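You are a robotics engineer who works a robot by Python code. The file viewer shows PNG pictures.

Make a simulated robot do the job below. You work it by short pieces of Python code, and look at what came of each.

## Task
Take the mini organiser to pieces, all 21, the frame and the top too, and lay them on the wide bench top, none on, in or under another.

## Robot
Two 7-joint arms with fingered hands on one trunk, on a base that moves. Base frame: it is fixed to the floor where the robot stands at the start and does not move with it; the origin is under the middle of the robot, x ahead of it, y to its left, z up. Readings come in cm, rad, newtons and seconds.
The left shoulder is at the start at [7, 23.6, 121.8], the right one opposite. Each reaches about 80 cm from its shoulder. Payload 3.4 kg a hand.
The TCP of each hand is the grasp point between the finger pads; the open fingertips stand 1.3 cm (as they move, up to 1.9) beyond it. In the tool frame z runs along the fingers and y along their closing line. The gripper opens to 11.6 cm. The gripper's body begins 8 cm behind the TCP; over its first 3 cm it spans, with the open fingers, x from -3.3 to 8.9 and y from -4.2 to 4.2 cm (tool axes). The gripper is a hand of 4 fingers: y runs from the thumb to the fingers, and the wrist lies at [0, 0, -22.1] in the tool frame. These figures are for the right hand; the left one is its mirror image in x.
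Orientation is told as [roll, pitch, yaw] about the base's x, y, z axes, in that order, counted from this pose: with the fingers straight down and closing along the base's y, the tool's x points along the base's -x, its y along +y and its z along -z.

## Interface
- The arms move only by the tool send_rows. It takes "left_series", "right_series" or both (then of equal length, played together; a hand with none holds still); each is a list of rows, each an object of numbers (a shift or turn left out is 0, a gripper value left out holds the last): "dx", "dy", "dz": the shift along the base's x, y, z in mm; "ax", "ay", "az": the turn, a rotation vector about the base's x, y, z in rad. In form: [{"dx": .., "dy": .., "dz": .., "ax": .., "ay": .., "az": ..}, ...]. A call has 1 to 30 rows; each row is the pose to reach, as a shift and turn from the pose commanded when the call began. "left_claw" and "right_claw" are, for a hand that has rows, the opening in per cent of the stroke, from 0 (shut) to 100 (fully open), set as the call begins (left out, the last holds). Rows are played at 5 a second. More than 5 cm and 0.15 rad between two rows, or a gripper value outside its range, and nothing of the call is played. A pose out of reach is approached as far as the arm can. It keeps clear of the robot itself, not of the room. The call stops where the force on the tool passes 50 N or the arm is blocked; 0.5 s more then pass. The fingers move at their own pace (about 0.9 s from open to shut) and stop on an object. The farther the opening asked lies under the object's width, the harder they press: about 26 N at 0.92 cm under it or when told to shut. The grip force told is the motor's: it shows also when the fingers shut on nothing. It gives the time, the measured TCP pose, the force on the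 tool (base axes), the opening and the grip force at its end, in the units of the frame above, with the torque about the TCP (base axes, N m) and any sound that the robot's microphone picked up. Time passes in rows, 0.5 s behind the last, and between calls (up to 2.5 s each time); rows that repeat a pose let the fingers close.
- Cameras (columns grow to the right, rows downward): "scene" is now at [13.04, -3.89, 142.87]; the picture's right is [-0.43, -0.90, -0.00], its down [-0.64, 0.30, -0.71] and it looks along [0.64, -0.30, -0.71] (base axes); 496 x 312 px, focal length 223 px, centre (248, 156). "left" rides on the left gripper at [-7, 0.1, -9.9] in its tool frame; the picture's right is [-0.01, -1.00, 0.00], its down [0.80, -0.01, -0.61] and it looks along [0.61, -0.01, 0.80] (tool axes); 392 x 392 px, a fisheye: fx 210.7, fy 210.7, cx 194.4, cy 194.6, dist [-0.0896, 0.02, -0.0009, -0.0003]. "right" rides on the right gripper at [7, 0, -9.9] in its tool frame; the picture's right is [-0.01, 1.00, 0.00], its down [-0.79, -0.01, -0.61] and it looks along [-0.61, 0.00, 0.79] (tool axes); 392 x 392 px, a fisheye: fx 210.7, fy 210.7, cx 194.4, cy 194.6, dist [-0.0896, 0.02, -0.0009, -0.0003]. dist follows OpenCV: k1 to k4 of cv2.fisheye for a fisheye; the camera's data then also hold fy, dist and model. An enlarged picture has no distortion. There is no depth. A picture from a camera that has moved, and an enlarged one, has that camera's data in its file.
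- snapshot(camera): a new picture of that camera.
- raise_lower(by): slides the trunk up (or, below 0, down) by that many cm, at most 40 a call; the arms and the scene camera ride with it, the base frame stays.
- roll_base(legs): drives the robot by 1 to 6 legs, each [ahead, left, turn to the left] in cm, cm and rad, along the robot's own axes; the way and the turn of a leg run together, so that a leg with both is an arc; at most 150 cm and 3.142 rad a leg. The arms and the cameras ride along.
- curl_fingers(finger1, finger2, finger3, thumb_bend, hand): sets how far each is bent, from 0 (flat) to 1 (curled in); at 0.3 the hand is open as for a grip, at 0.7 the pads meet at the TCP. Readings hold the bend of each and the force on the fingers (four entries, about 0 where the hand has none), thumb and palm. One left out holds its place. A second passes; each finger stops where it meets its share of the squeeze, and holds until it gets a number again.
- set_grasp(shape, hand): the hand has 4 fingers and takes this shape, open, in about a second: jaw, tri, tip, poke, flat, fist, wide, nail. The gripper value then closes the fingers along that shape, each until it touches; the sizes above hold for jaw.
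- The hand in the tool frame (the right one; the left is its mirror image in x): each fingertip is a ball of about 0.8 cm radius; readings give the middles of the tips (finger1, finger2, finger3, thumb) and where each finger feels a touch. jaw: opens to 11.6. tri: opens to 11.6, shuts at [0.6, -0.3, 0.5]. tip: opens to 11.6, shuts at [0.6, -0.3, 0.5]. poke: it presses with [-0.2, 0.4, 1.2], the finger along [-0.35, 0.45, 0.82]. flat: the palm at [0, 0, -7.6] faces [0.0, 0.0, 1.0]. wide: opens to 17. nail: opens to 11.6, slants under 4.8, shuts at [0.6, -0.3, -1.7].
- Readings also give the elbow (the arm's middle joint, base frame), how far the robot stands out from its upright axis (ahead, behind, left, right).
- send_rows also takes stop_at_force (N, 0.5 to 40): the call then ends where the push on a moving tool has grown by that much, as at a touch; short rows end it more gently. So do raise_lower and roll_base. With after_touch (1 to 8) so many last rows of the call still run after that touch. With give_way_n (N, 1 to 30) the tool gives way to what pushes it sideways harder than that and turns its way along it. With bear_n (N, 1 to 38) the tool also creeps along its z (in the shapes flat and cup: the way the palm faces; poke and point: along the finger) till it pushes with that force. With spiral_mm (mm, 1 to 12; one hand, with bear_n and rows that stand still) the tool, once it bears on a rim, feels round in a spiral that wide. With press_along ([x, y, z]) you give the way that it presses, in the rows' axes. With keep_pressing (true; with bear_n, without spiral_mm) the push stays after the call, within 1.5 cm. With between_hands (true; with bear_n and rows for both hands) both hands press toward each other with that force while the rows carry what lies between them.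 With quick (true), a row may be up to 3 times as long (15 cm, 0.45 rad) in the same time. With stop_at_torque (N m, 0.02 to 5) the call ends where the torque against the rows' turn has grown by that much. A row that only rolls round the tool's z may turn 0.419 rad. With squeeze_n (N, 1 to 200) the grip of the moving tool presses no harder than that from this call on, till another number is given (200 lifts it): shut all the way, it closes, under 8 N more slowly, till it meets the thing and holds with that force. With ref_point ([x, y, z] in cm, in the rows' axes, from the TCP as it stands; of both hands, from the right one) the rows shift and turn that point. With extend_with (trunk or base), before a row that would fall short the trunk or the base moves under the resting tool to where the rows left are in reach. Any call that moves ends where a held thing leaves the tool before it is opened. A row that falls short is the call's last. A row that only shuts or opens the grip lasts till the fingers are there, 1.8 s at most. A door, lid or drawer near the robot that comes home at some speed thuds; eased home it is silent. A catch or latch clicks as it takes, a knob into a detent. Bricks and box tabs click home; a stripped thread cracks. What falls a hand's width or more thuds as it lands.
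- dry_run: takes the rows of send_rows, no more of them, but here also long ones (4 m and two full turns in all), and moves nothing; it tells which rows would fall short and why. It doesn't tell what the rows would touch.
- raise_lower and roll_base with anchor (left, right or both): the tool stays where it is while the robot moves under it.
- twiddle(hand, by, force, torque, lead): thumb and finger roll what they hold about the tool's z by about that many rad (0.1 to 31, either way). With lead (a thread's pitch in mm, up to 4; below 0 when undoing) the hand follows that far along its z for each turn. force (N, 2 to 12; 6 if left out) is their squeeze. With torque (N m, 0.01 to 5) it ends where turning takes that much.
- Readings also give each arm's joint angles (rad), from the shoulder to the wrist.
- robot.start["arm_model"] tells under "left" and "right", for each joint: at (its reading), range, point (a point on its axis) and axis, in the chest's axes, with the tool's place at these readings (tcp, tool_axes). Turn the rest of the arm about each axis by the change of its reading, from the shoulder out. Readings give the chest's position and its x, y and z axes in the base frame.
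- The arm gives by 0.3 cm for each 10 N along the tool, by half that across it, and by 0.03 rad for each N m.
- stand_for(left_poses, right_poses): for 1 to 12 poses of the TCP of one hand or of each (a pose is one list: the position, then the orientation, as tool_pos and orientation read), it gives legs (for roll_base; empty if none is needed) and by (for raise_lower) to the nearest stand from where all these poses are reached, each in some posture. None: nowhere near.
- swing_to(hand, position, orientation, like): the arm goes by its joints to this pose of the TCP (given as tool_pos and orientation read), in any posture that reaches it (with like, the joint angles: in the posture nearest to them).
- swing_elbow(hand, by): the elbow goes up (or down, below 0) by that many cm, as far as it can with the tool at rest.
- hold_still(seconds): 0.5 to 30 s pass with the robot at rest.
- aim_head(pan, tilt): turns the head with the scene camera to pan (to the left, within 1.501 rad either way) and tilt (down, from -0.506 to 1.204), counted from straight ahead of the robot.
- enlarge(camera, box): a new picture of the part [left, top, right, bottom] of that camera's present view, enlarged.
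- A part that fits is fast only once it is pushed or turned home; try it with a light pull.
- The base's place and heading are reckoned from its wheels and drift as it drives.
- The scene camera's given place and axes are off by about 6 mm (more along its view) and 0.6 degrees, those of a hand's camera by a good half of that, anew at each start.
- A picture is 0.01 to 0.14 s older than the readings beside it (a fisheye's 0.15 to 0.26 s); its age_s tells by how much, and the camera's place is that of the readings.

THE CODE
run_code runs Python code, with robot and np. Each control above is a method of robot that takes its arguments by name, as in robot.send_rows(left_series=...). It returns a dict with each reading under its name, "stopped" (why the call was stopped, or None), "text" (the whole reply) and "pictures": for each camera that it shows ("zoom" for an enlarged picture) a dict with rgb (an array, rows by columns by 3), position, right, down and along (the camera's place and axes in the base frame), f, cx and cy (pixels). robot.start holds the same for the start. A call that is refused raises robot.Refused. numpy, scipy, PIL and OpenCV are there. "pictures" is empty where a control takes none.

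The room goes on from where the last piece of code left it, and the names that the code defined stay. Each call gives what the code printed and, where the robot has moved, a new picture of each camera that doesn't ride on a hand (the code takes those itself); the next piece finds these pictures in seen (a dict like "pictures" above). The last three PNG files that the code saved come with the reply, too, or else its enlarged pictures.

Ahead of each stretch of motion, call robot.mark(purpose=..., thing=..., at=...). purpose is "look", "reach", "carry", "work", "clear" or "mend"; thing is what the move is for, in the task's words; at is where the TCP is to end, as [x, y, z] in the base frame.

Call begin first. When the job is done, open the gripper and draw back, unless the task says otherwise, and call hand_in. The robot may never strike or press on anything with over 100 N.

Request:
begin()

```text
The code runs in /workdir/runs/start0.
time: 0.0
left_tool_pos: [51.23, -3.25, 114.13]
left_orientation: [0.002, 0.003, 0.002]
left_force: [-0.1, 0.2, 0.2]
left_torque: [-0.02, 0.02, -0.05]
left_gripper_width: 11.6
left_grasp_force: 0.0
left_shape: jaw
left_bend: [0.3, 0.3, 0.3, 0.3]
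left_finger forces: [0.1, 0.0, 0.0, 0.0, 0.0, 0.0]
left_fingertips: [[-1.96, 6.69, 0.5], [1.89, 6.61, 0.48], [1.99, -6.64, 0.56], [-1.88, -6.57, 0.44]]
left_joint angles: [1.789, -0.007, -1.389, 0.995, -1.482, 1.836, -0.538]
left_elbow: [33.56, 20.52, 128.2]
right_tool_pos: [28.57, -37.82, 110.8]
right_orientation: [-0.001, 0.001, 0.0]
right_force: [0.4, -0.4, 0.0]
right_torque: [0.01, -0.01, 0.02]
right_gripper_width: 11.58
right_grasp_force: 0.0
right_shape: jaw
right_bend: [0.3, 0.3, 0.3, 0.3]
right_finger forces: [0.0, 0.0, 0.1, 0.0, 0.0, 0.0]
right_fingertips: [[1.83, 6.65, 0.59], [-1.85, 6.72, 0.42], [-1.91, -6.64, 0.51], [1.97, -6.6, 0.45]]
right_joint angles: [0.805, 2.108, -0.541, 2.34, -1.082, 1.546, 1.991]
right_elbow: [-0.52, -47.7, 132.25]
trunk travel left (down, up): [-72.5, 21.5]
robot x, y, heading: [0.32, -0.2, 0.002]
stands out: [60.8, 26.3, 29.0, 55.5]
chest position: [0.24, -0.28, 121.93]
chest axes: [[1.0, 0.0, -0.0021], [0.0, 1.0, 0.0016], [0.0021, -0.0016, 1.0]]
head pan, tilt: [-0.442, 0.782]
at 0 s; pictures: scene
```

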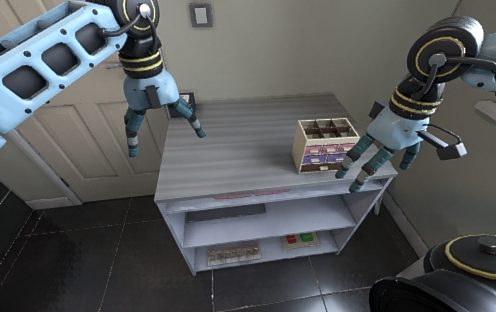

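```python
from PIL import Image
import json
print({k:(v if k!='pictures' else list(v.keys())) for k,v in robot.start.items()})
def save(p,name,scale=1):
    im=Image.fromarray(np.asarray(p['rgb']).astype(np.uint8))
    if scale!=1: im=im.resize((int(im.width*scale),int(im.height*scale)),Image.LANCZOS)
    im.save(name)
z=robot.enlarge(camera='scene',box=[280,105,380,185])
print(z['text'])
p=z['pictures']['zoom']; print({k:v for k,v in p.items() if k!='rgb'},p['rgb'].shape)
save(p,'z1.png')
r=robot.snapshot(camera='right'); save(r['pictures']['right'],'r.png',2)
r=robot.snapshot(camera='left'); save(r['pictures']['left'],'l.png',2)
```

```text
{'stopped': None, 'text': 'time: 0.0\nleft_tool_pos: [51.23, -3.25, 114.13]\nleft_orientation: [0.002, 0.003, 0.002]\nleft_force: [-0.1, 0.2, 0.2]\nleft_torque: [-0.02, 0.02, -0.05]\nleft_gripper_width: 11.6\nleft_grasp_force: 0.0\nleft_shape: jaw\nleft_bend: [0.3, 0.3, 0.3, 0.3]\nleft_finger forces: [0.1, 0.0, 0.0, 0.0, 0.0, 0.0]\nleft_fingertips: [[-1.96, 6.69, 0.5], [1.89, 6.61, 0.48], [1.99, -6.64, 0.56], [-1.88, -6.57, 0.44]]\nleft_joint angles: [1.789, -0.007, -1.389, 0.995, -1.482, 1.836, -0.538]\nleft_elbow: [33.56, 20.52, 128.2]\nright_tool_pos: [28.57, -37.82, 110.8]\nright_orientation: [-0.001, 0.001, 0.0]\nright_force: [0.4, -0.4, 0.0]\nright_torque: [0.01, -0.01, 0.02]\nright_gripper_width: 11.58\nright_grasp_force: 0.0\nright_shape: jaw\nright_bend: [0.3, 0.3, 0.3, 0.3]\nright_finger forces: [0.0, 0.0, 0.1, 0.0, 0.0, 0.0]\nright_fingertips: [[1.83, 6.65, 0.59], [-1.85, 6.72, 0.42], [-1.91, -6.64, 0.51], [1.97, -6.6, 0.45]]\nright_joint angles: [0.805, 2.108, -0.541, 2.34, -1.082, 1.546, 1.991]\nright_elbow: [-0.52, -47.7, 132.25]\ntrunk travel left (down, up): [-72.5, 21.5]\nrobot x, y, heading: [0.32, -0.2, 0.002]\nstands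 out: [60.8, 26.3, 29.0, 55.5]\nchest position: [0.24, -0.28, 121.93]\nchest axes: [[1.0, 0.0, -0.0021], [0.0, 1.0, 0.0016], [0.0021, -0.0016, 1.0]]\nhead pan, tilt: [-0.442, 0.782]', 'time': 0.0, 'left_tool_pos': [51.23, -3.25, 114.13], 'left_orientation': [0.002, 0.003, 0.002], 'left_force': [-0.1, 0.2, 0.2], 'left_torque': [-0.02, 0.02, -0.05], 'left_gripper_width': 11.6, 'left_grasp_force': 0.0, 'left_shape': 'jaw', 'left_bend': [0.3, 0.3, 0.3, 0.3], 'left_finger forces': [0.1, 0.0, 0.0, 0.0, 0.0, 0.0], 'left_fingertips': [[-1.96, 6.69, 0.5], [1.89, 6.61, 0.48], [1.99, -6.64, 0.56], [-1.88, -6.57, 0.44]], 'left_joint angles': [1.789, -0.007, -1.389, 0.995, -1.482, 1.836, -0.538], 'left_elbow': [33.56, 20.52, 128.2], 'right_tool_pos': [28.57, -37.82, 110.8], 'right_orientation': [-0.001, 0.001, 0.0], 'right_force': [0.4, -0.4, 0.0], 'right_torque': [0.01, -0.01, 0.02], 'right_gripper_width': 11.58, 'right_grasp_force': 0.0, 'right_shape': 'jaw', 'right_bend': [0.3, 0.3, 0.3, 0.3], 'right_finger forces': [0.0, 0.0, 0.1, 0.0, 0.0, 0.0], 'right_fingertips': [[1.83, 6.65, 0.59], [-1.85, 6.72, 0.42], [-1.91, -6.64, 0.51], [1.97, -6.6, 0.45]], 'right_joint angles': [0.805, 2.108, -0.541, 2.34, -1.082, 1.546, 1.991], 'right_elbow': [-0.52, -47.7, 132.25], 'trunk travel left (down, up)': [-72.5, 21.5], 'robot x, y, heading': [0.32, -0.2, 0.002], 'stands out': [60.8, 26.3, 29.0, 55.5], 'chest position': [0.24, -0.28, 121.93], 'chest axes': [[1.0, 0.0, -0.0021], [0.0, 1.0, 0.0016], [0.0021, -0.0016, 1.0]], 'head pan, tilt': [-0.442, 0.782], 'pictures': ['scene', 'right', 'left'], 'arm_model': {'left': {'at': [1.78809, -0.0075, -1.38981, 0.99501, -1.48213, 1.83626, -0.53669], 'range': [[-1.15192, 2.96706], [-0.40143, 2.56563], [-2.56563, 2.56563], [0.03491, 2.51327], [-2.86234,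 2.86234], [-2.00713, 2.00713], [-3.00197, 3.00197]], 'point': [[6.74, 17.11, 0.0], [6.74, 23.8, -0.01], [14.75, 23.74, 1.77], [33.3, 20.79, 6.44], [40.51, 14.26, 9.27], [50.67, -2.85, 14.76], [50.69, -2.86, 9.26]], 'axis': [[0.0, -1.0, 0.0016], [-0.2176, 0.0016, 0.976], [-0.976, 0.0072, -0.2177], [0.2128, -0.1815, -0.9601], [-0.4925, 0.8288, -0.2658], [0.8594, 0.5112, 0.0016], [-0.0031, 0.0022, 1.0]], 'slides': [False, False, False, False, False, False, False], 'tcp': [50.74, -2.9, -7.38], 'tool_axes': [[-1.0, 0.0001, -0.0031], [0.0001, 1.0, -0.0022], [0.0031, -0.0022, -1.0]]}, 'right': {'at': [0.80407, 2.10836, -0.54105, 2.34066, -1.08123, 1.54601, 1.99107], 'range': [[-1.15192, 2.96706], [-0.40143, 2.56563], [-2.56563, 2.56563], [0.03491, 2.51327], [-2.86234, 2.86234], [-2.00713, 2.00713], [-3.00197, 3.00197]], 'point': [[6.74, -16.72, 0.05], [6.74, -23.41, 0.06], [3.71, -30.46, 2.98], [-0.75, -47.65, 10.69], [9.18, -45.97, 11.82], [28.01, -37.54, 11.34], [28.02, -37.55, 5.84]], 'axis': [[0.0, -1.0, 0.0016], [-0.6923, -0.0012, -0.7217], [-0.3695, -0.8584, 0.3558], [-0.1749, 0.4403, 0.8807], [0.9124, 0.4085, -0.0231], [-0.4087, 0.9126, -0.0035], [0.003, -0.0025, -1.0]], 'slides': [False, False, False, False, False, False, False], 'tcp': [28.07, -37.59, -10.8], 'tool_axes': [[-1.0, -0.0009, -0.003], [-0.0009, 1.0, -0.0025], [0.003, -0.0025, -1.0]]}}}
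3.90 times; it has an f, cx and cy of its own
{'position': array([ 13.04,  -3.89, 142.87]), 'right': array([-4.276e-01, -9.040e-01, -5.000e-04]), 'down': array([-0.6388,  0.3026, -0.7074]), 'along': array([ 0.6396, -0.3021, -0.7069]), 'f': 868.6, 'cx': -71.8, 'cy': 198.9, 'age_s': 0.042} (312, 496, 3)
at 0 s; pictures: z1.png, r.png, l.png
```

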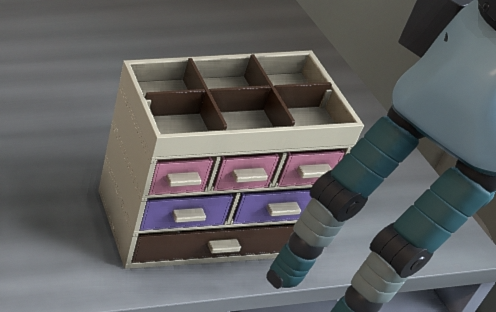

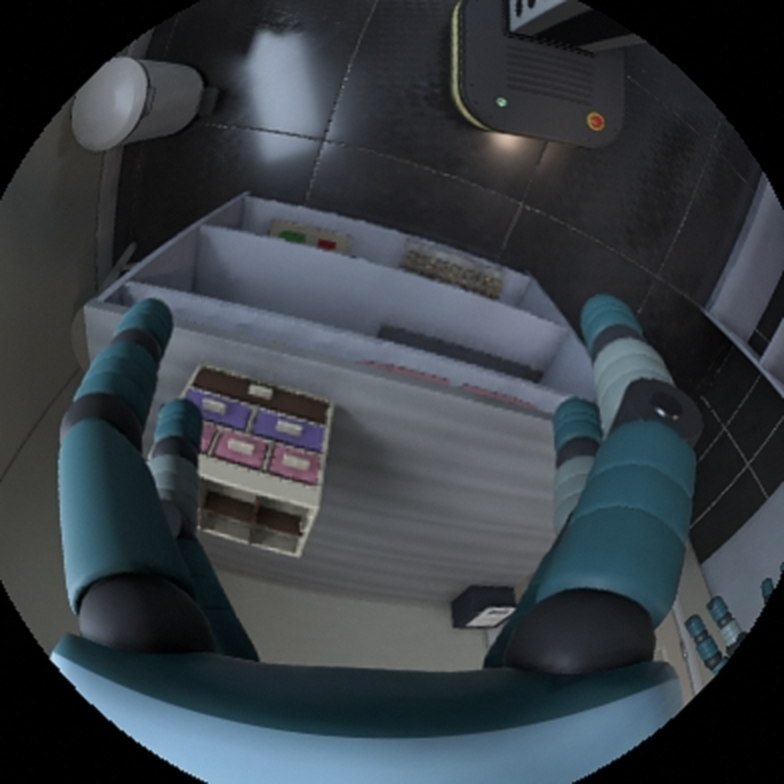

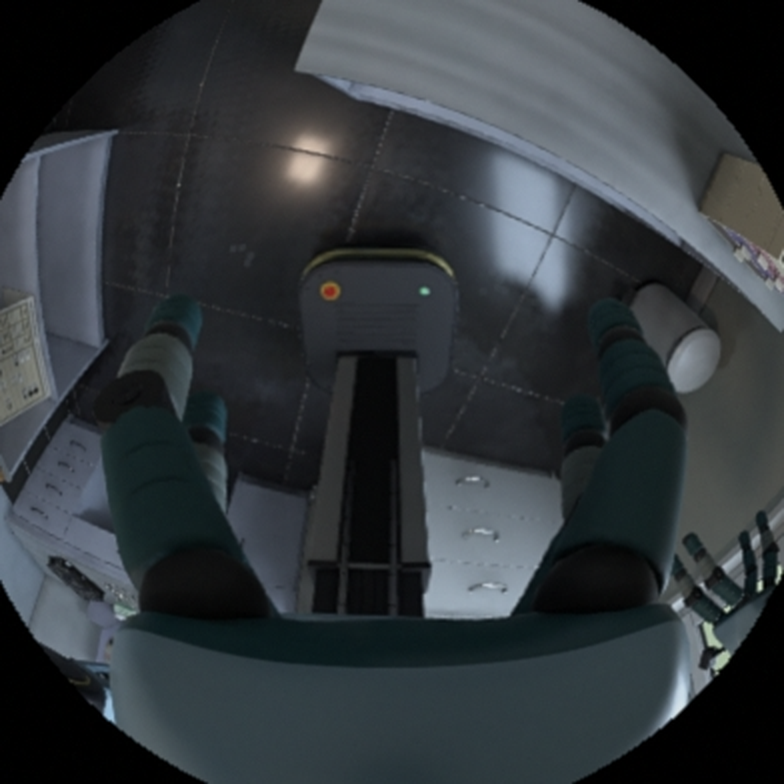

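```python
z=robot.enlarge(camera='scene',box=[288,112,368,178])
print(z['text']); p=z['pictures']['zoom']; save(p,'z1.png',2.4)
z=robot.enlarge(camera='right',box=[85,175,185,285])
print(z['text']); p=z['pictures']['zoom']; save(p,'z2.png',2.4)
z=robot.enlarge(camera='left',box=[335,65,392,160])
print(z['text']); p=z['pictures']['zoom']; save(p,'z3.png',2.4)
```

```text
4.73 times; it has an f, cx and cy of its own
2.89 times; it has an f, cx and cy of its own
0.96 times; it has an f, cx and cy of its own
at 0 s; pictures: z1.png, z2.png, z3.png
```

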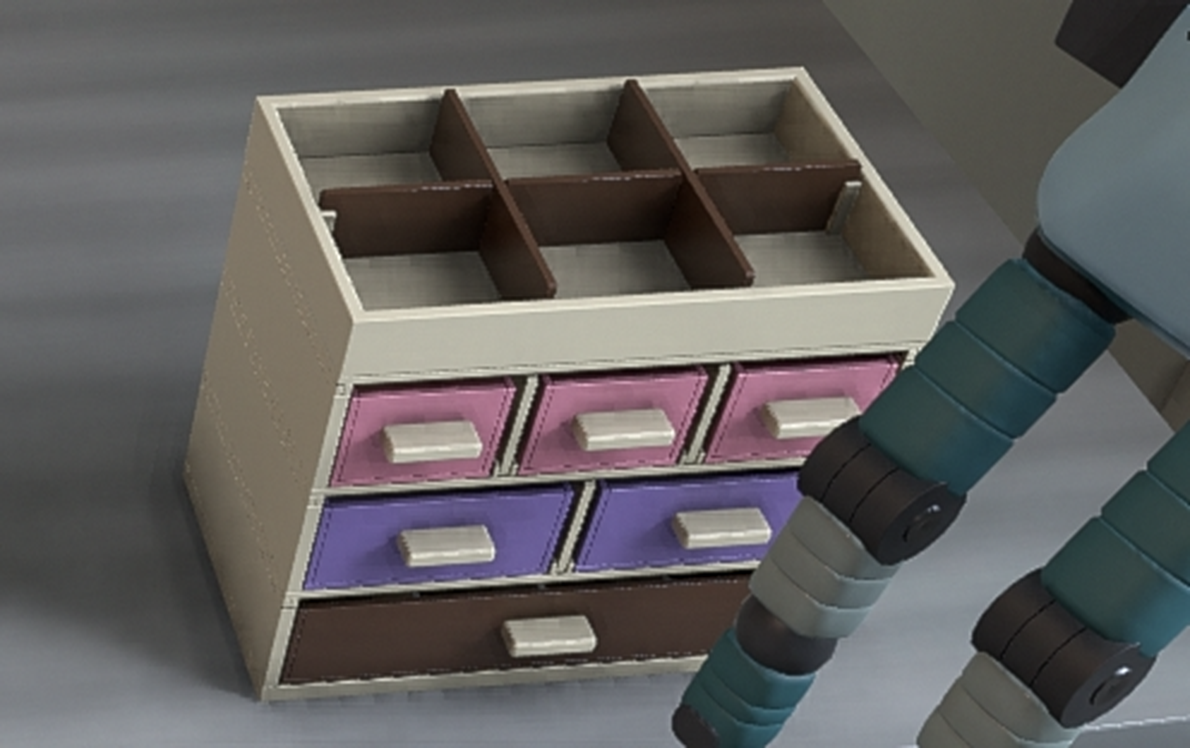

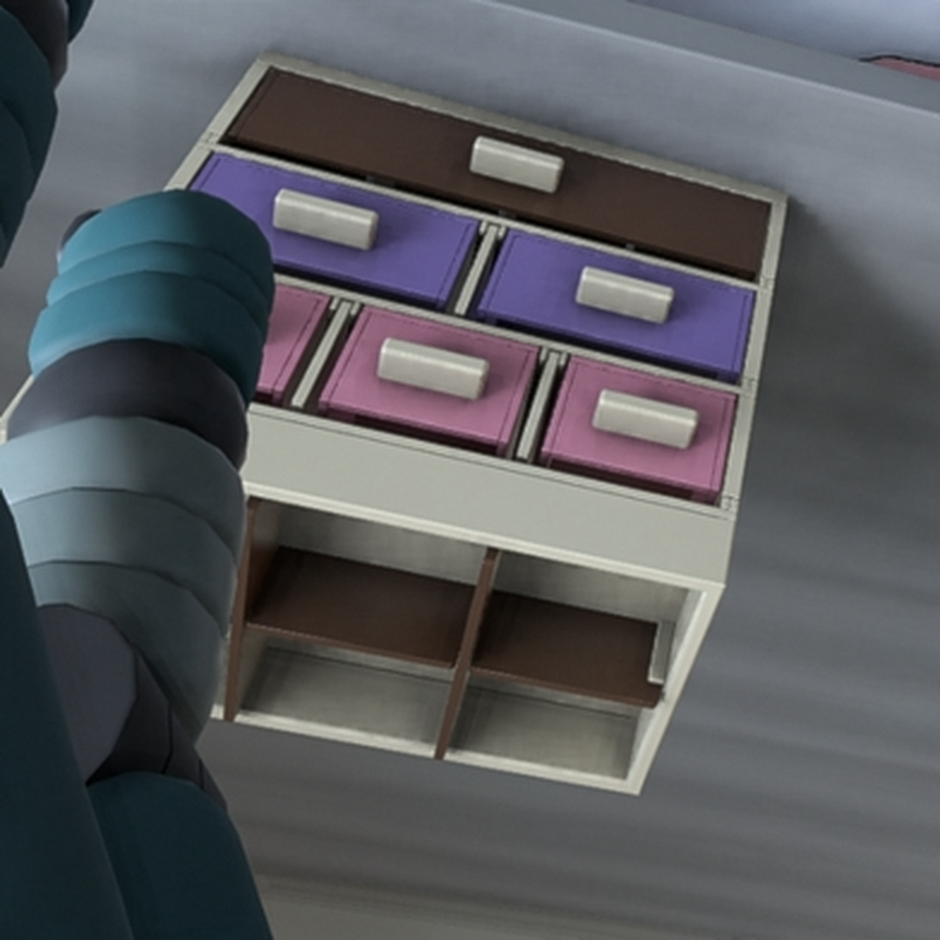

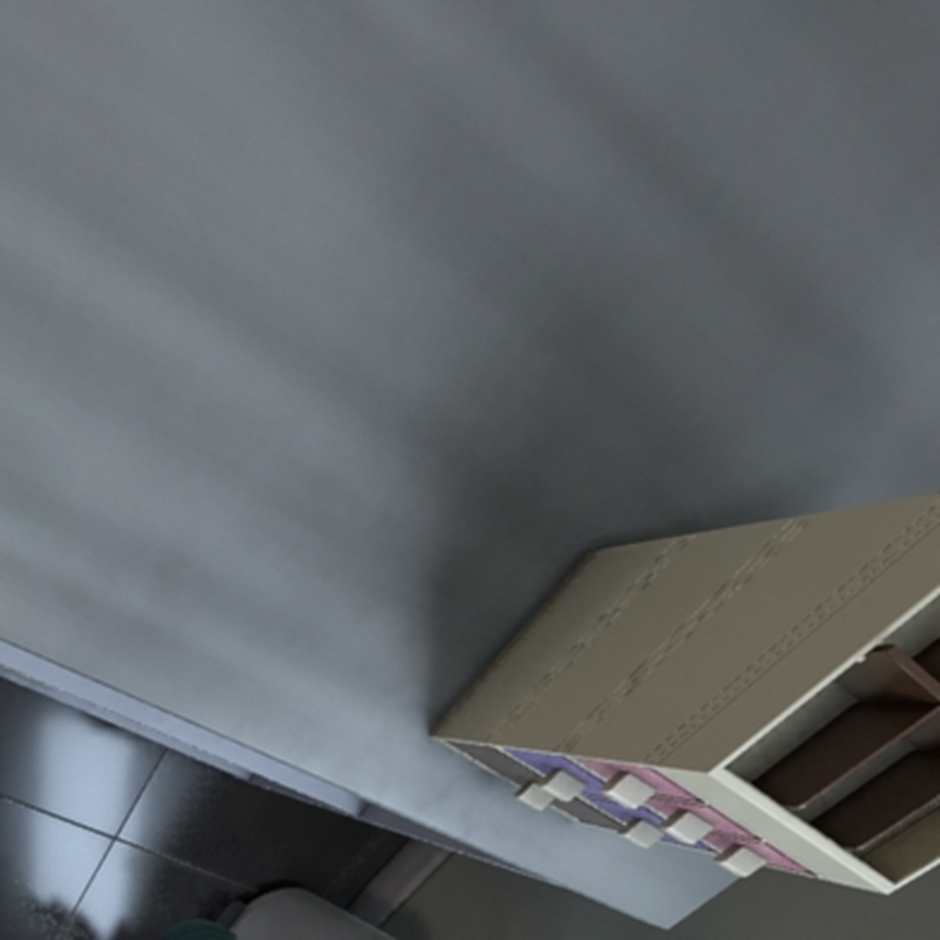

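```python
import cv2
from scipy.spatial.transform import Rotation as Rot
from scipy.optimize import least_squares
np.set_printoptions(precision=2,suppress=True,linewidth=150)
def ray(p,u,v,s=1):
    u=(u+0.5)/s-0.5 if s!=1 else u; v=(v+0.5)/s-0.5 if s!=1 else v
    if p.get('dist') is not None and 'fish' in str(p.get('model','')):
        K=np.array([[p['f'],0,p['cx']],[0,p.get('fy',p['f']),p['cy']],[0,0,1.]])
        xy=cv2.fisheye.undistortPoints(np.array([[[u,v]]],float),K,np.array(p['dist'],float))[0,0]
    else:
        xy=[(u-p['cx'])/p['f'],(v-p['cy'])/p['f']]
    d=xy[0]*np.array(p['right'])+xy[1]*np.array(p['down'])+np.array(p['along'])
    return np.array(p['position'],float),d/np.linalg.norm(d)
def proj(p,X,s=1):
    X=np.atleast_2d(np.array(X,float))-np.array(p['position'])
    c=np.stack([X@np.array(p['right']),X@np.array(p['down']),X@np.array(p['along'])],1)
    if p.get('dist') is not None and 'fish' in str(p.get('model','')):
        r=np.hypot(c[:,0],c[:,1]); th=np.arctan2(r,c[:,2]); k=p['dist']
        td=th*(1+k[0]*th**2+k[1]*th**4+k[2]*th**6+k[3]*th**8)
        uv=np.stack([p['f']*td*c[:,0]/r+p['cx'],p['f']*td*c[:,1]/r+p['cy']],1)
    else:
        uv=np.stack([p['f']*c[:,0]/c[:,2]+p['cx'],p['f']*c[:,1]/c[:,2]+p['cy']],1)
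    return (uv+0.5)*s-0.5
def tri(rays):
    A=np.zeros((3,3));b=np.zeros(3)
    for o,d in rays:
        M=np.eye(3)-np.outer(d,d);A+=M;b+=M@o
    X=np.linalg.solve(A,b)
    return X,[round(float(np.linalg.norm(np.cross(X-o,d))),2) for o,d in rays]
def onz(p,u,v,z,s=1):
    o,d=ray(p,u,v,s); return o+d*(z-o[2])/d[2]
S0=robot.enlarge(camera='scene',box=[288,112,368,178])['pictures']['zoom']
R0=robot.enlarge(camera='right',box=[85,175,185,285])['pictures']['zoom']
L0=robot.enlarge(camera='left',box=[335,65,392,160])['pictures']['zoom']
s=2.4
print('TFL',tri([ray(S0,355,320,s),ray(R0,725,587,s),ray(L0,712,773,s)]))
print('TFR',tri([ray(S0,953,285,s),ray(L0,890,893,s)]))
print('TBL',tri([ray(S0,258,97,s),ray(R0,640,795,s)]))
print('BFL',tri([ray(S0,262,699,s),ray(R0,789,197,s),ray(L0,432,737,s)]))
print('BBL',tri([ray(S0,186,475,s),ray(L0,592,549,s)]))
sc=robot.snapshot(camera='scene')['pictures']['scene']; save(sc,'s.png',3)
print({k:v for k,v in robot.start['pictures']['right'].items() if k!='rgb'})
```

```text
TFL (array([ 54.52, -44.73,  95.98]), [0.6, 0.51, 0.09])
TFR (array([ 48.31, -61.17,  95.87]), [0.42, 0.42])
TBL (array([ 64.72, -48.43,  96.02]), [0.68, 0.68])
BFL (array([ 54.58, -44.82,  79.27]), [0.59, 0.41, 0.21])
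BBL (array([ 65.01, -48.74,  78.53]), [0.4, 0.4])
{'position': array([ 21.62, -37.84, 120.63]), 'right': array([ 0.01,  1.  , -0.  ]), 'down': array([ 0.8 , -0.01,  0.61]), 'along': array([ 0.61, -0.01, -0.8 ]), 'f': 210.7, 'cx': 194.4, 'cy': 194.6, 'fy': 210.7, 'dist': array([-0.09,  0.02, -0.  , -0.  ]), 'model': 'fisheye', 'age_s': 0.183}
at 0 s; pictures: s.png
```

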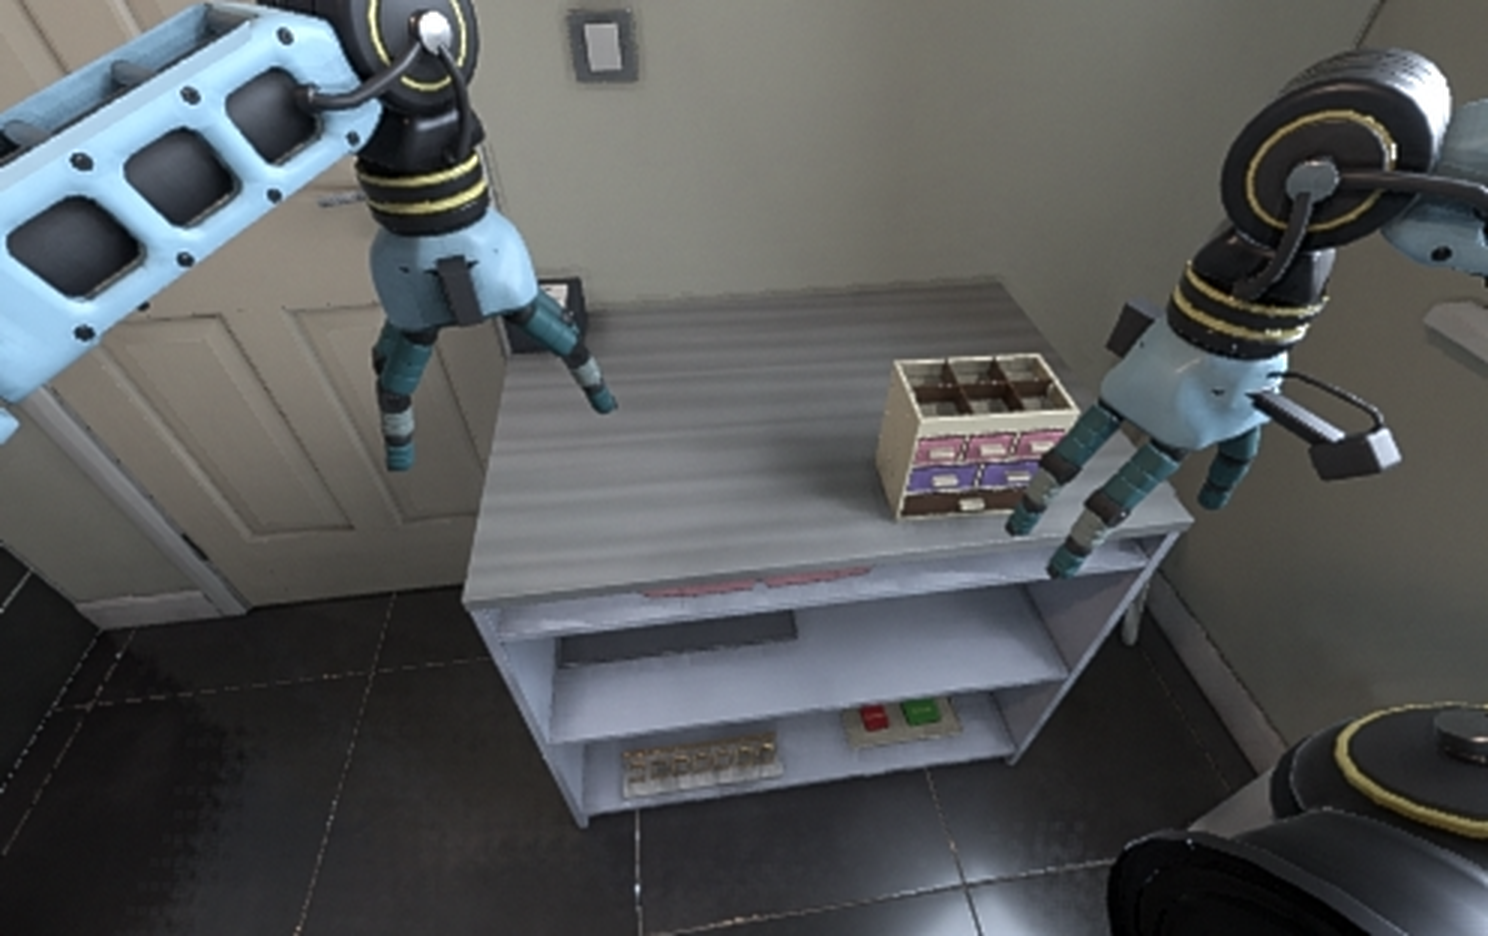

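```python
for n,(u,v) in dict(FL=(463,601),FR=(1192,519),BR=(1000,280),BL=(517,322),box1=(510,352),box2=(586,340)).items():
    print(n,onz(sc,u,v,79,3))
rr=robot.snapshot(camera='right')['pictures']['right']; ll=robot.snapshot(camera='left')['pictures']['left']
print(tri([ray(sc,463,601,3),ray(ll,296,69,2)]))
print(tri([ray(sc,1192,519,3),ray(rr,84,305,2)]))
z=robot.enlarge(camera='scene',box=[150,75,230,135]); save(z['pictures']['zoom'],'z1.png',2)
z=robot.enlarge(camera='right',box=[205,270,285,330]); save(z['pictures']['zoom'],'z2.png',2)
z=robot.enlarge(camera='scene',box=[170,170,340,280]); save(z['pictures']['zoom'],'z3.png',2)
```

```text
FL [65.4   6.62 79.  ]
FR [ 38.73 -78.19  79.  ]
BR [ 95.82 -96.2   79.  ]
BL [120.37 -10.86  79.  ]
box1 [111.87  -7.96  79.  ]
box2 [109.9  -20.18  79.  ]
(array([65.85,  6.69, 78.44]), [0.02, 0.02])
(array([ 44.91, -96.64,  63.06]), [0.2, 0.2])
at 0 s; pictures: z1.png, z2.png, z3.png
```

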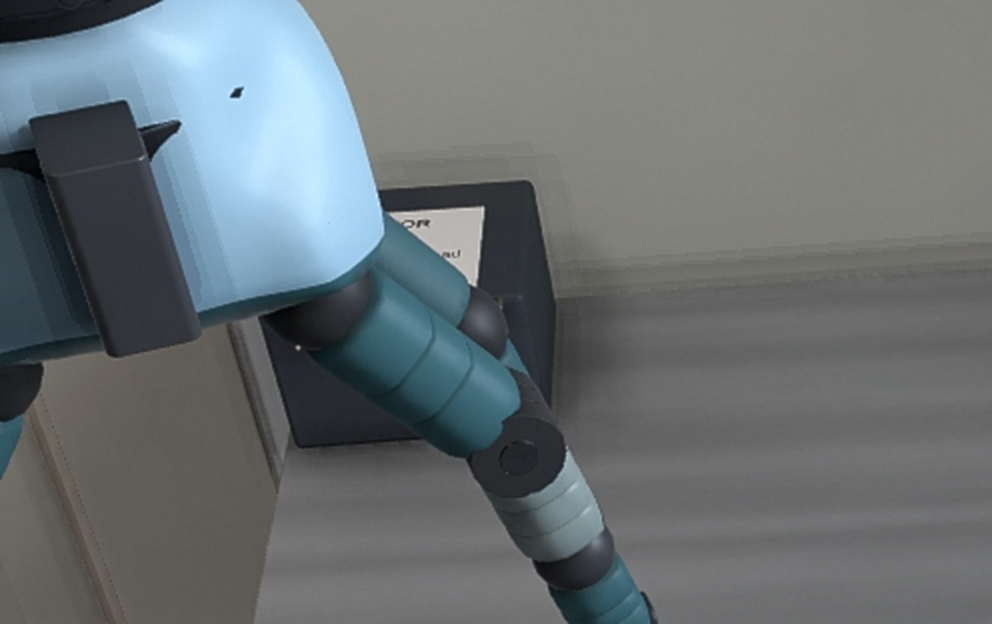

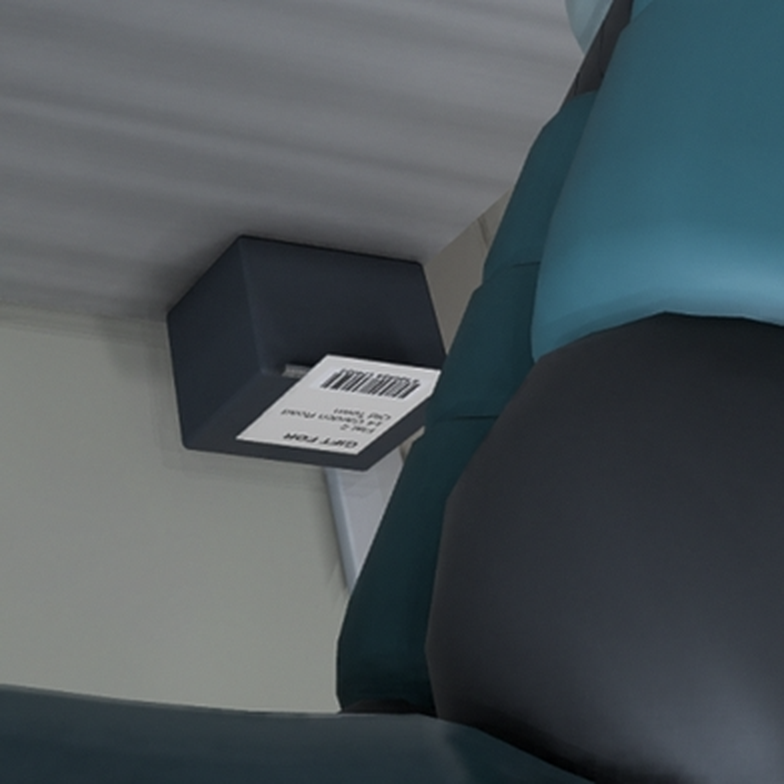

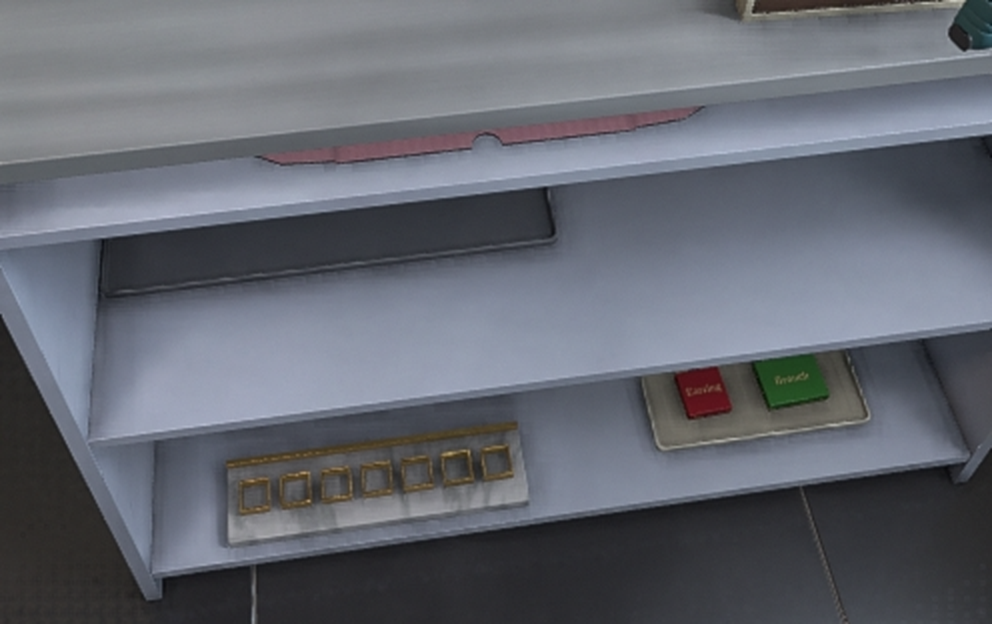

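```python
z=robot.enlarge(camera='left',box=[0,50,120,200]); save(z['pictures']['zoom'],'z1.png',2)
z=robot.enlarge(camera='left',box=[0,170,120,330]); save(z['pictures']['zoom'],'z2.png',2)
z=robot.enlarge(camera='left',box=[100,200,300,330]); save(z['pictures']['zoom'],'z3.png',2)
```

```text
at 0 s; pictures: z1.png, z2.png, z3.png
```

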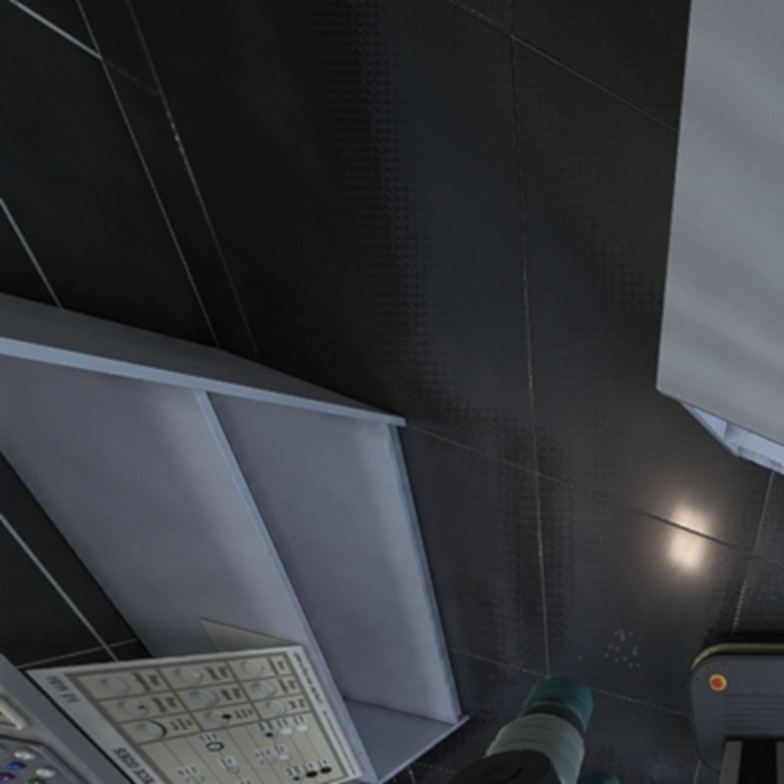

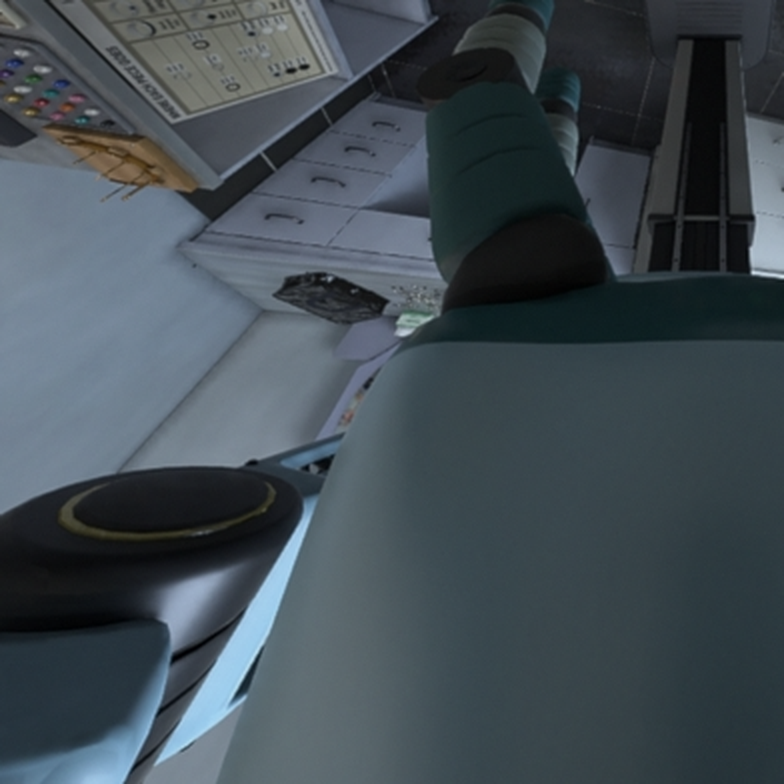

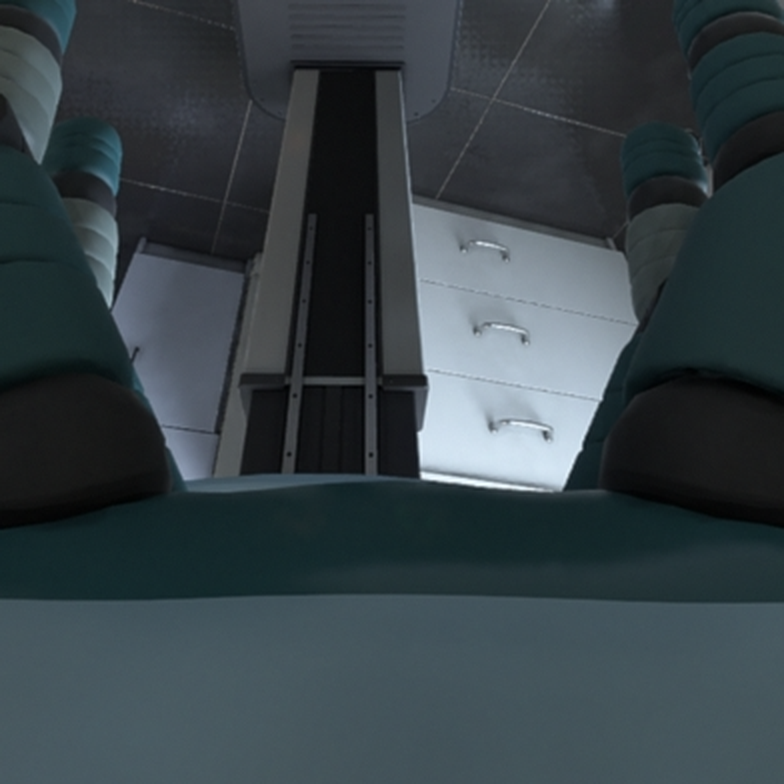

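```python
FL=np.array([65.7,6.7]); hb=-0.305
U=np.array([np.sin(hb),-np.cos(hb)]); V=np.array([np.cos(hb),np.sin(hb)])
def uv(X): d=np.array(X[:2])-FL; return np.array([d@U,d@V])
print('wall right',[uv(onz(sc,u,v,0,3)) for u,v in [(1145,600),(1260,770)]])
print('wall right (right cam)',[uv(onz(rr,u,v,0,2)) for u,v in [(122,200),(135,120),(152,35)]])
print('bin',[uv(onz(rr,u,v,0,2)) for u,v in [(220,90),(215,115),(195,70)]],[uv(onz(rr,u,v,28,2)) for u,v in [(150,100),(110,150),(110,60)]])
print('bench feet',[uv(onz(sc,u,v,0,3)) for u,v in [(583,828),(1012,765)]])
for h in (15,25):
  print('base',h,[onz(ll,u,v,h,2) for u,v in [(378,250),(303,290),(457,290)]],[onz(rr,u,v,h,2) for u,v in [(452,60),(560,146),(625,90)]])
print('robot',uv([0.3,-0.2]))
print('left shelf',[uv(onz(ll,u,v,0,2)) for u,v in [(116,131),(108,341)]])
z=robot.enlarge(camera='scene',box=[292,140,332,176]); save(z['pictures']['zoom'],'z1.png',2.4)
z=robot.enlarge(camera='right',box=[130,210,172,256]); save(z['pictures']['zoom'],'z2.png',2.4)
z=robot.enlarge(camera='right',box=[130,185,172,228]); save(z['pictures']['zoom'],'z3.png',2.4)
```

```text
wall right [array([139.12,  34.33]), array([139.56,  -8.03])]
wall right (right cam) [array([138.6 ,   8.87]), array([138.05, -20.27]), array([140.5 , -52.11])]
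bin [array([108.12, -31.09]), array([107.51, -22.61]), array([118.98, -37.86])] [array([115.42, -27.68]), array([126.02, -13.88]), array([133.28, -40.59])]
bench feet [array([ 0.13, -0.04]), array([88.79,  0.  ])]
base 15 [array([22.58, -0.53, 15.  ]), array([10.81, 20.99, 15.  ]), array([ 10.96, -22.92,  15.  ])] [array([  2.39, -22.69,  15.  ]), array([23.21,  6.2 , 15.  ]), array([ 0.47, 26.13, 15.  ])]
base 25 [array([25.85, -0.77, 25.  ]), array([15.16, 18.78, 25.  ]), array([ 15.29, -21.11,  25.  ])] [array([  4.21, -24.12,  25.  ]), array([23.06,  2.03, 25.  ]), array([ 2.47, 20.07, 25.  ])]
robot [ 26.22 -60.31]
left shelf [array([-80.54, -18.1 ]), array([ -79.08, -105.87])]
at 0 s; pictures: z1.png, z2.png, z3.png
```

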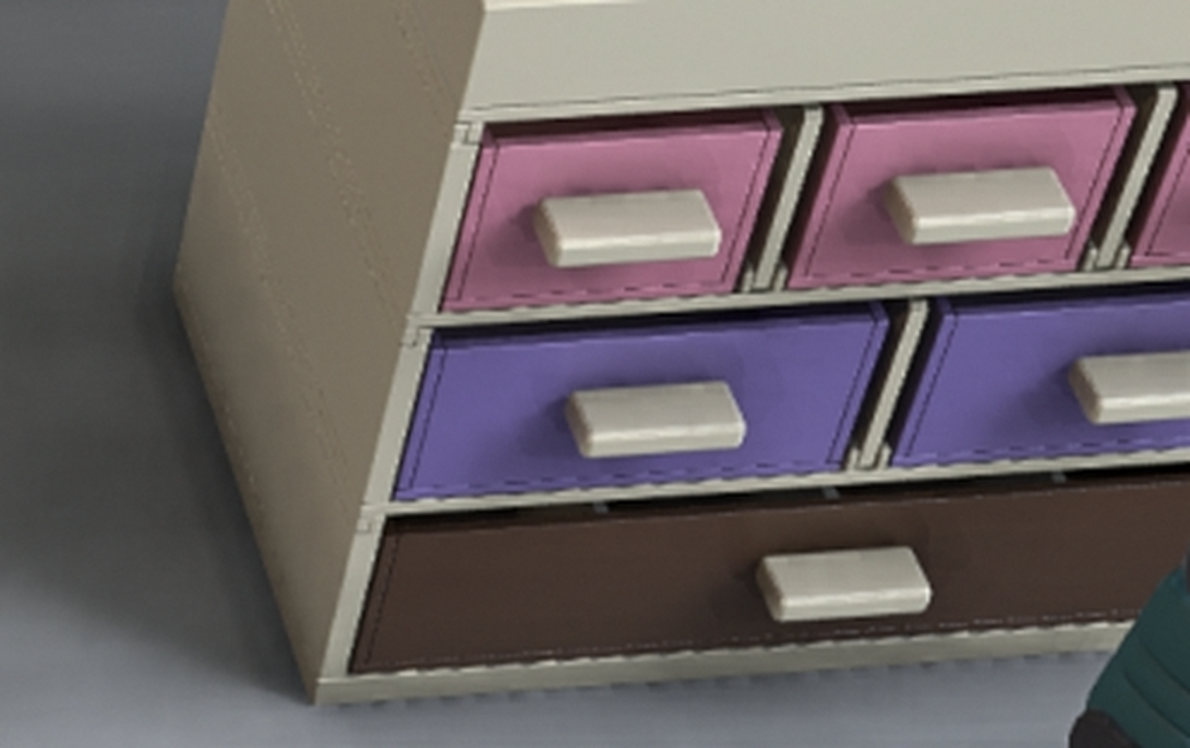

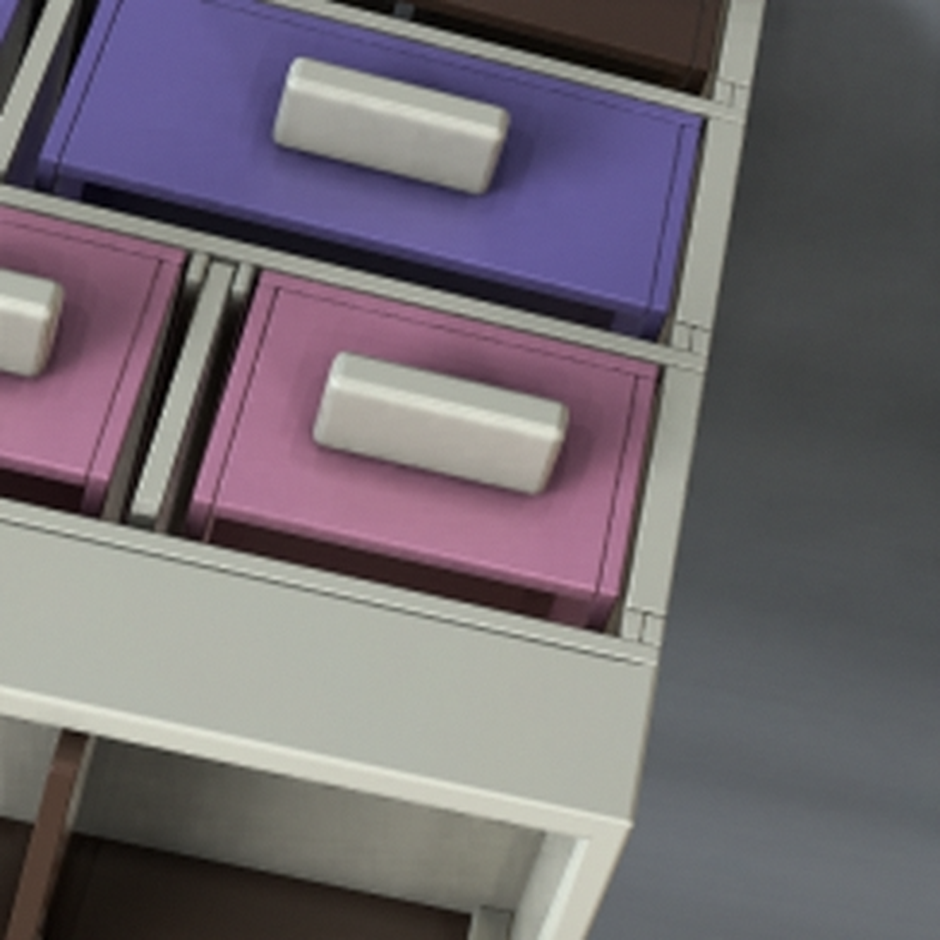

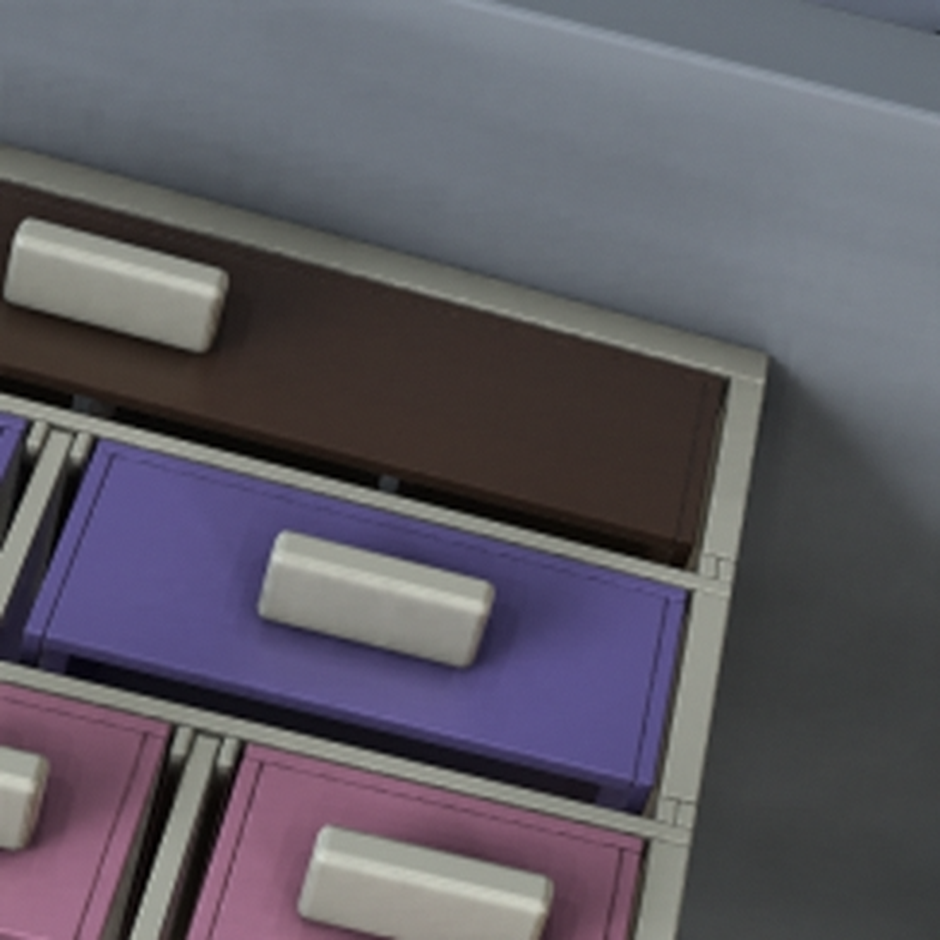

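```python
tgt=FL+50*U-30.5*V
cur=np.array([0.32,-0.2]); th=hb-0.002
def R2(a): return np.array([[np.cos(a),-np.sin(a)],[np.sin(a),np.cos(a)]])
v=R2(-0.002-th/2)@(tgt-cur)/(np.sin(th/2)/(th/2))
print(tgt,v)
robot.mark(purpose='reach',thing='mini organiser',at=[37,-76,111])
r=robot.roll_base(legs=[[float(v[0]),float(v[1]),float(th)]])
print(r['text'])
r=robot.aim_head(pan=0.0,tilt=0.92)
print(r['text'])
```

```text
[ 21.59 -31.83] [ 25.91 -28.17]
time: 2.9
left_tool_pos: [69.19, -50.92, 114.13]
left_orientation: [0.005, 0.003, -0.316]
left_force: [-0.4, 0.7, -1.2]
left_torque: [0.0, 0.0, -0.02]
left_gripper_width: 11.6
left_grasp_force: 0.1
left_shape: jaw
left_bend: [0.3, 0.3, 0.3, 0.3]
left_finger forces: [0.0, 0.1, 0.0, 0.0, 0.0, 0.0]
left_fingertips: [[-1.96, 6.69, 0.5], [1.89, 6.61, 0.48], [1.99, -6.64, 0.56], [-1.88, -6.57, 0.44]]
left_joint angles: [1.787, -0.009, -1.391, 0.993, -1.482, 1.838, -0.538]
left_elbow: [59.52, -22.46, 128.41]
right_tool_pos: [36.9, -76.9, 110.75]
right_orientation: [0.003, 0.004, -0.313]
right_force: [0.1, -0.8, -0.3]
right_torque: [-0.01, 0.03, 0.0]
right_gripper_width: 11.58
right_grasp_force: 0.1
right_shape: jaw
right_bend: [0.3, 0.3, 0.3, 0.3]
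right_finger forces: [0.1, 0.1, 0.0, 0.1, 0.0, 0.1]
right_fingertips: [[1.83, 6.65, 0.59], [-1.85, 6.72, 0.42], [-1.91, -6.64, 0.51], [1.97, -6.6, 0.45]]
right_joint angles: [0.803, 2.107, -0.543, 2.339, -1.082, 1.546, 1.99]
right_elbow: [6.03, -77.35, 132.39]
trunk travel left (down, up): [-72.5, 21.5]
robot x, y, heading: [21.42, -31.64, -0.314]
stands out: [60.9, 26.3, 28.8, 55.6]
chest position: [21.69, -32.3, 121.84]
chest axes: [[0.9511, -0.3089, -0.0029], [0.3089, 0.9511, 0.0026], [0.002, -0.0034, 1.0]]
head pan, tilt: [-0.442, 0.782]
time: 4.2
left_tool_pos: [69.1, -50.73, 114.17]
left_orientation: [0.003, 0.001, -0.316]
left_force: [0.1, 1.0, 0.6]
left_torque: [0.01, 0.0, -0.02]
left_gripper_width: 11.6
left_grasp_force: 0.0
left_shape: jaw
left_bend: [0.3, 0.3, 0.3, 0.3]
left_finger forces: [0.1, 0.0, 0.0, 0.0, 0.0, 0.1]
left_fingertips: [[-1.96, 6.69, 0.5], [1.89, 6.61, 0.48], [1.99, -6.64, 0.56], [-1.88, -6.57, 0.44]]
left_joint angles: [1.787, -0.009, -1.391, 0.995, -1.482, 1.838, -0.536]
left_elbow: [59.47, -22.79, 128.25]
right_tool_pos: [36.81, -76.64, 110.78]
right_orientation: [0.002, 0.001, -0.313]
right_force: [0.3, -0.2, 0.2]
right_torque: [-0.01, -0.02, -0.02]
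right_gripper_width: 11.58
right_grasp_force: 0.1
right_shape: jaw
right_bend: [0.3, 0.3, 0.3, 0.3]
right_finger forces: [0.0, 0.0, 0.0, 0.0, 0.0, 0.0]
right_fingertips: [[1.83, 6.65, 0.59], [-1.85, 6.72, 0.42], [-1.91, -6.64, 0.51], [1.97, -6.6, 0.45]]
right_joint angles: [0.803, 2.108, -0.541, 2.339, -1.08, 1.546, 1.99]
right_elbow: [6.03, -77.35, 132.39]
trunk travel left (down, up): [-72.5, 21.5]
robot x, y, heading: [21.42, -31.64, -0.314]
stands out: [60.8, 26.3, 28.9, 55.5]
chest position: [21.59, -32.1, 121.88]
chest axes: [[0.9511, -0.3089, -0.0021], [0.3089, 0.9511, 0.0017], [0.0015, -0.0022, 1.0]]
head pan, tilt: [-0.002, 0.92]
at 4 s; pictures: scene
```

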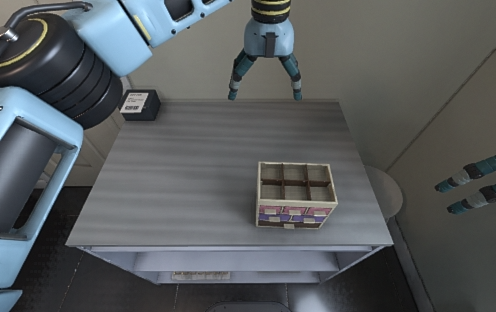

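```python
last=r
def box_for(p,pts,m=6):
    q=proj(p,pts); H,W=p['rgb'].shape[:2]
    return [int(max(0,q[:,0].min()-m)),int(max(0,q[:,1].min()-m)),int(min(W,q[:,0].max()+m)),int(min(H,q[:,1].max()+m))]
S1f=robot.snapshot(camera='scene')['pictures']['scene']
S1=robot.enlarge(camera='scene',box=[248,156,346,234])['pictures']['zoom']; save(S1,'z1.png',3)
L1f=robot.snapshot(camera='left')['pictures']['left']; save(L1f,'l.png',2)
R1f=robot.snapshot(camera='right')['pictures']['right']; save(R1f,'r.png',2)
print({k:v for k,v in S1.items() if k!='rgb'})
```

```text
{'position': array([ 33.78, -36.09, 141.75]), 'right': array([-0.31, -0.95, -0.  ]), 'down': array([-0.76,  0.25, -0.6 ]), 'along': array([ 0.57, -0.19, -0.8 ]), 'f': 890.9, 'cx': 52.0, 'cy': 0.0, 'age_s': 0.044}
at 4 s; pictures: z1.png, l.png, r.png
```

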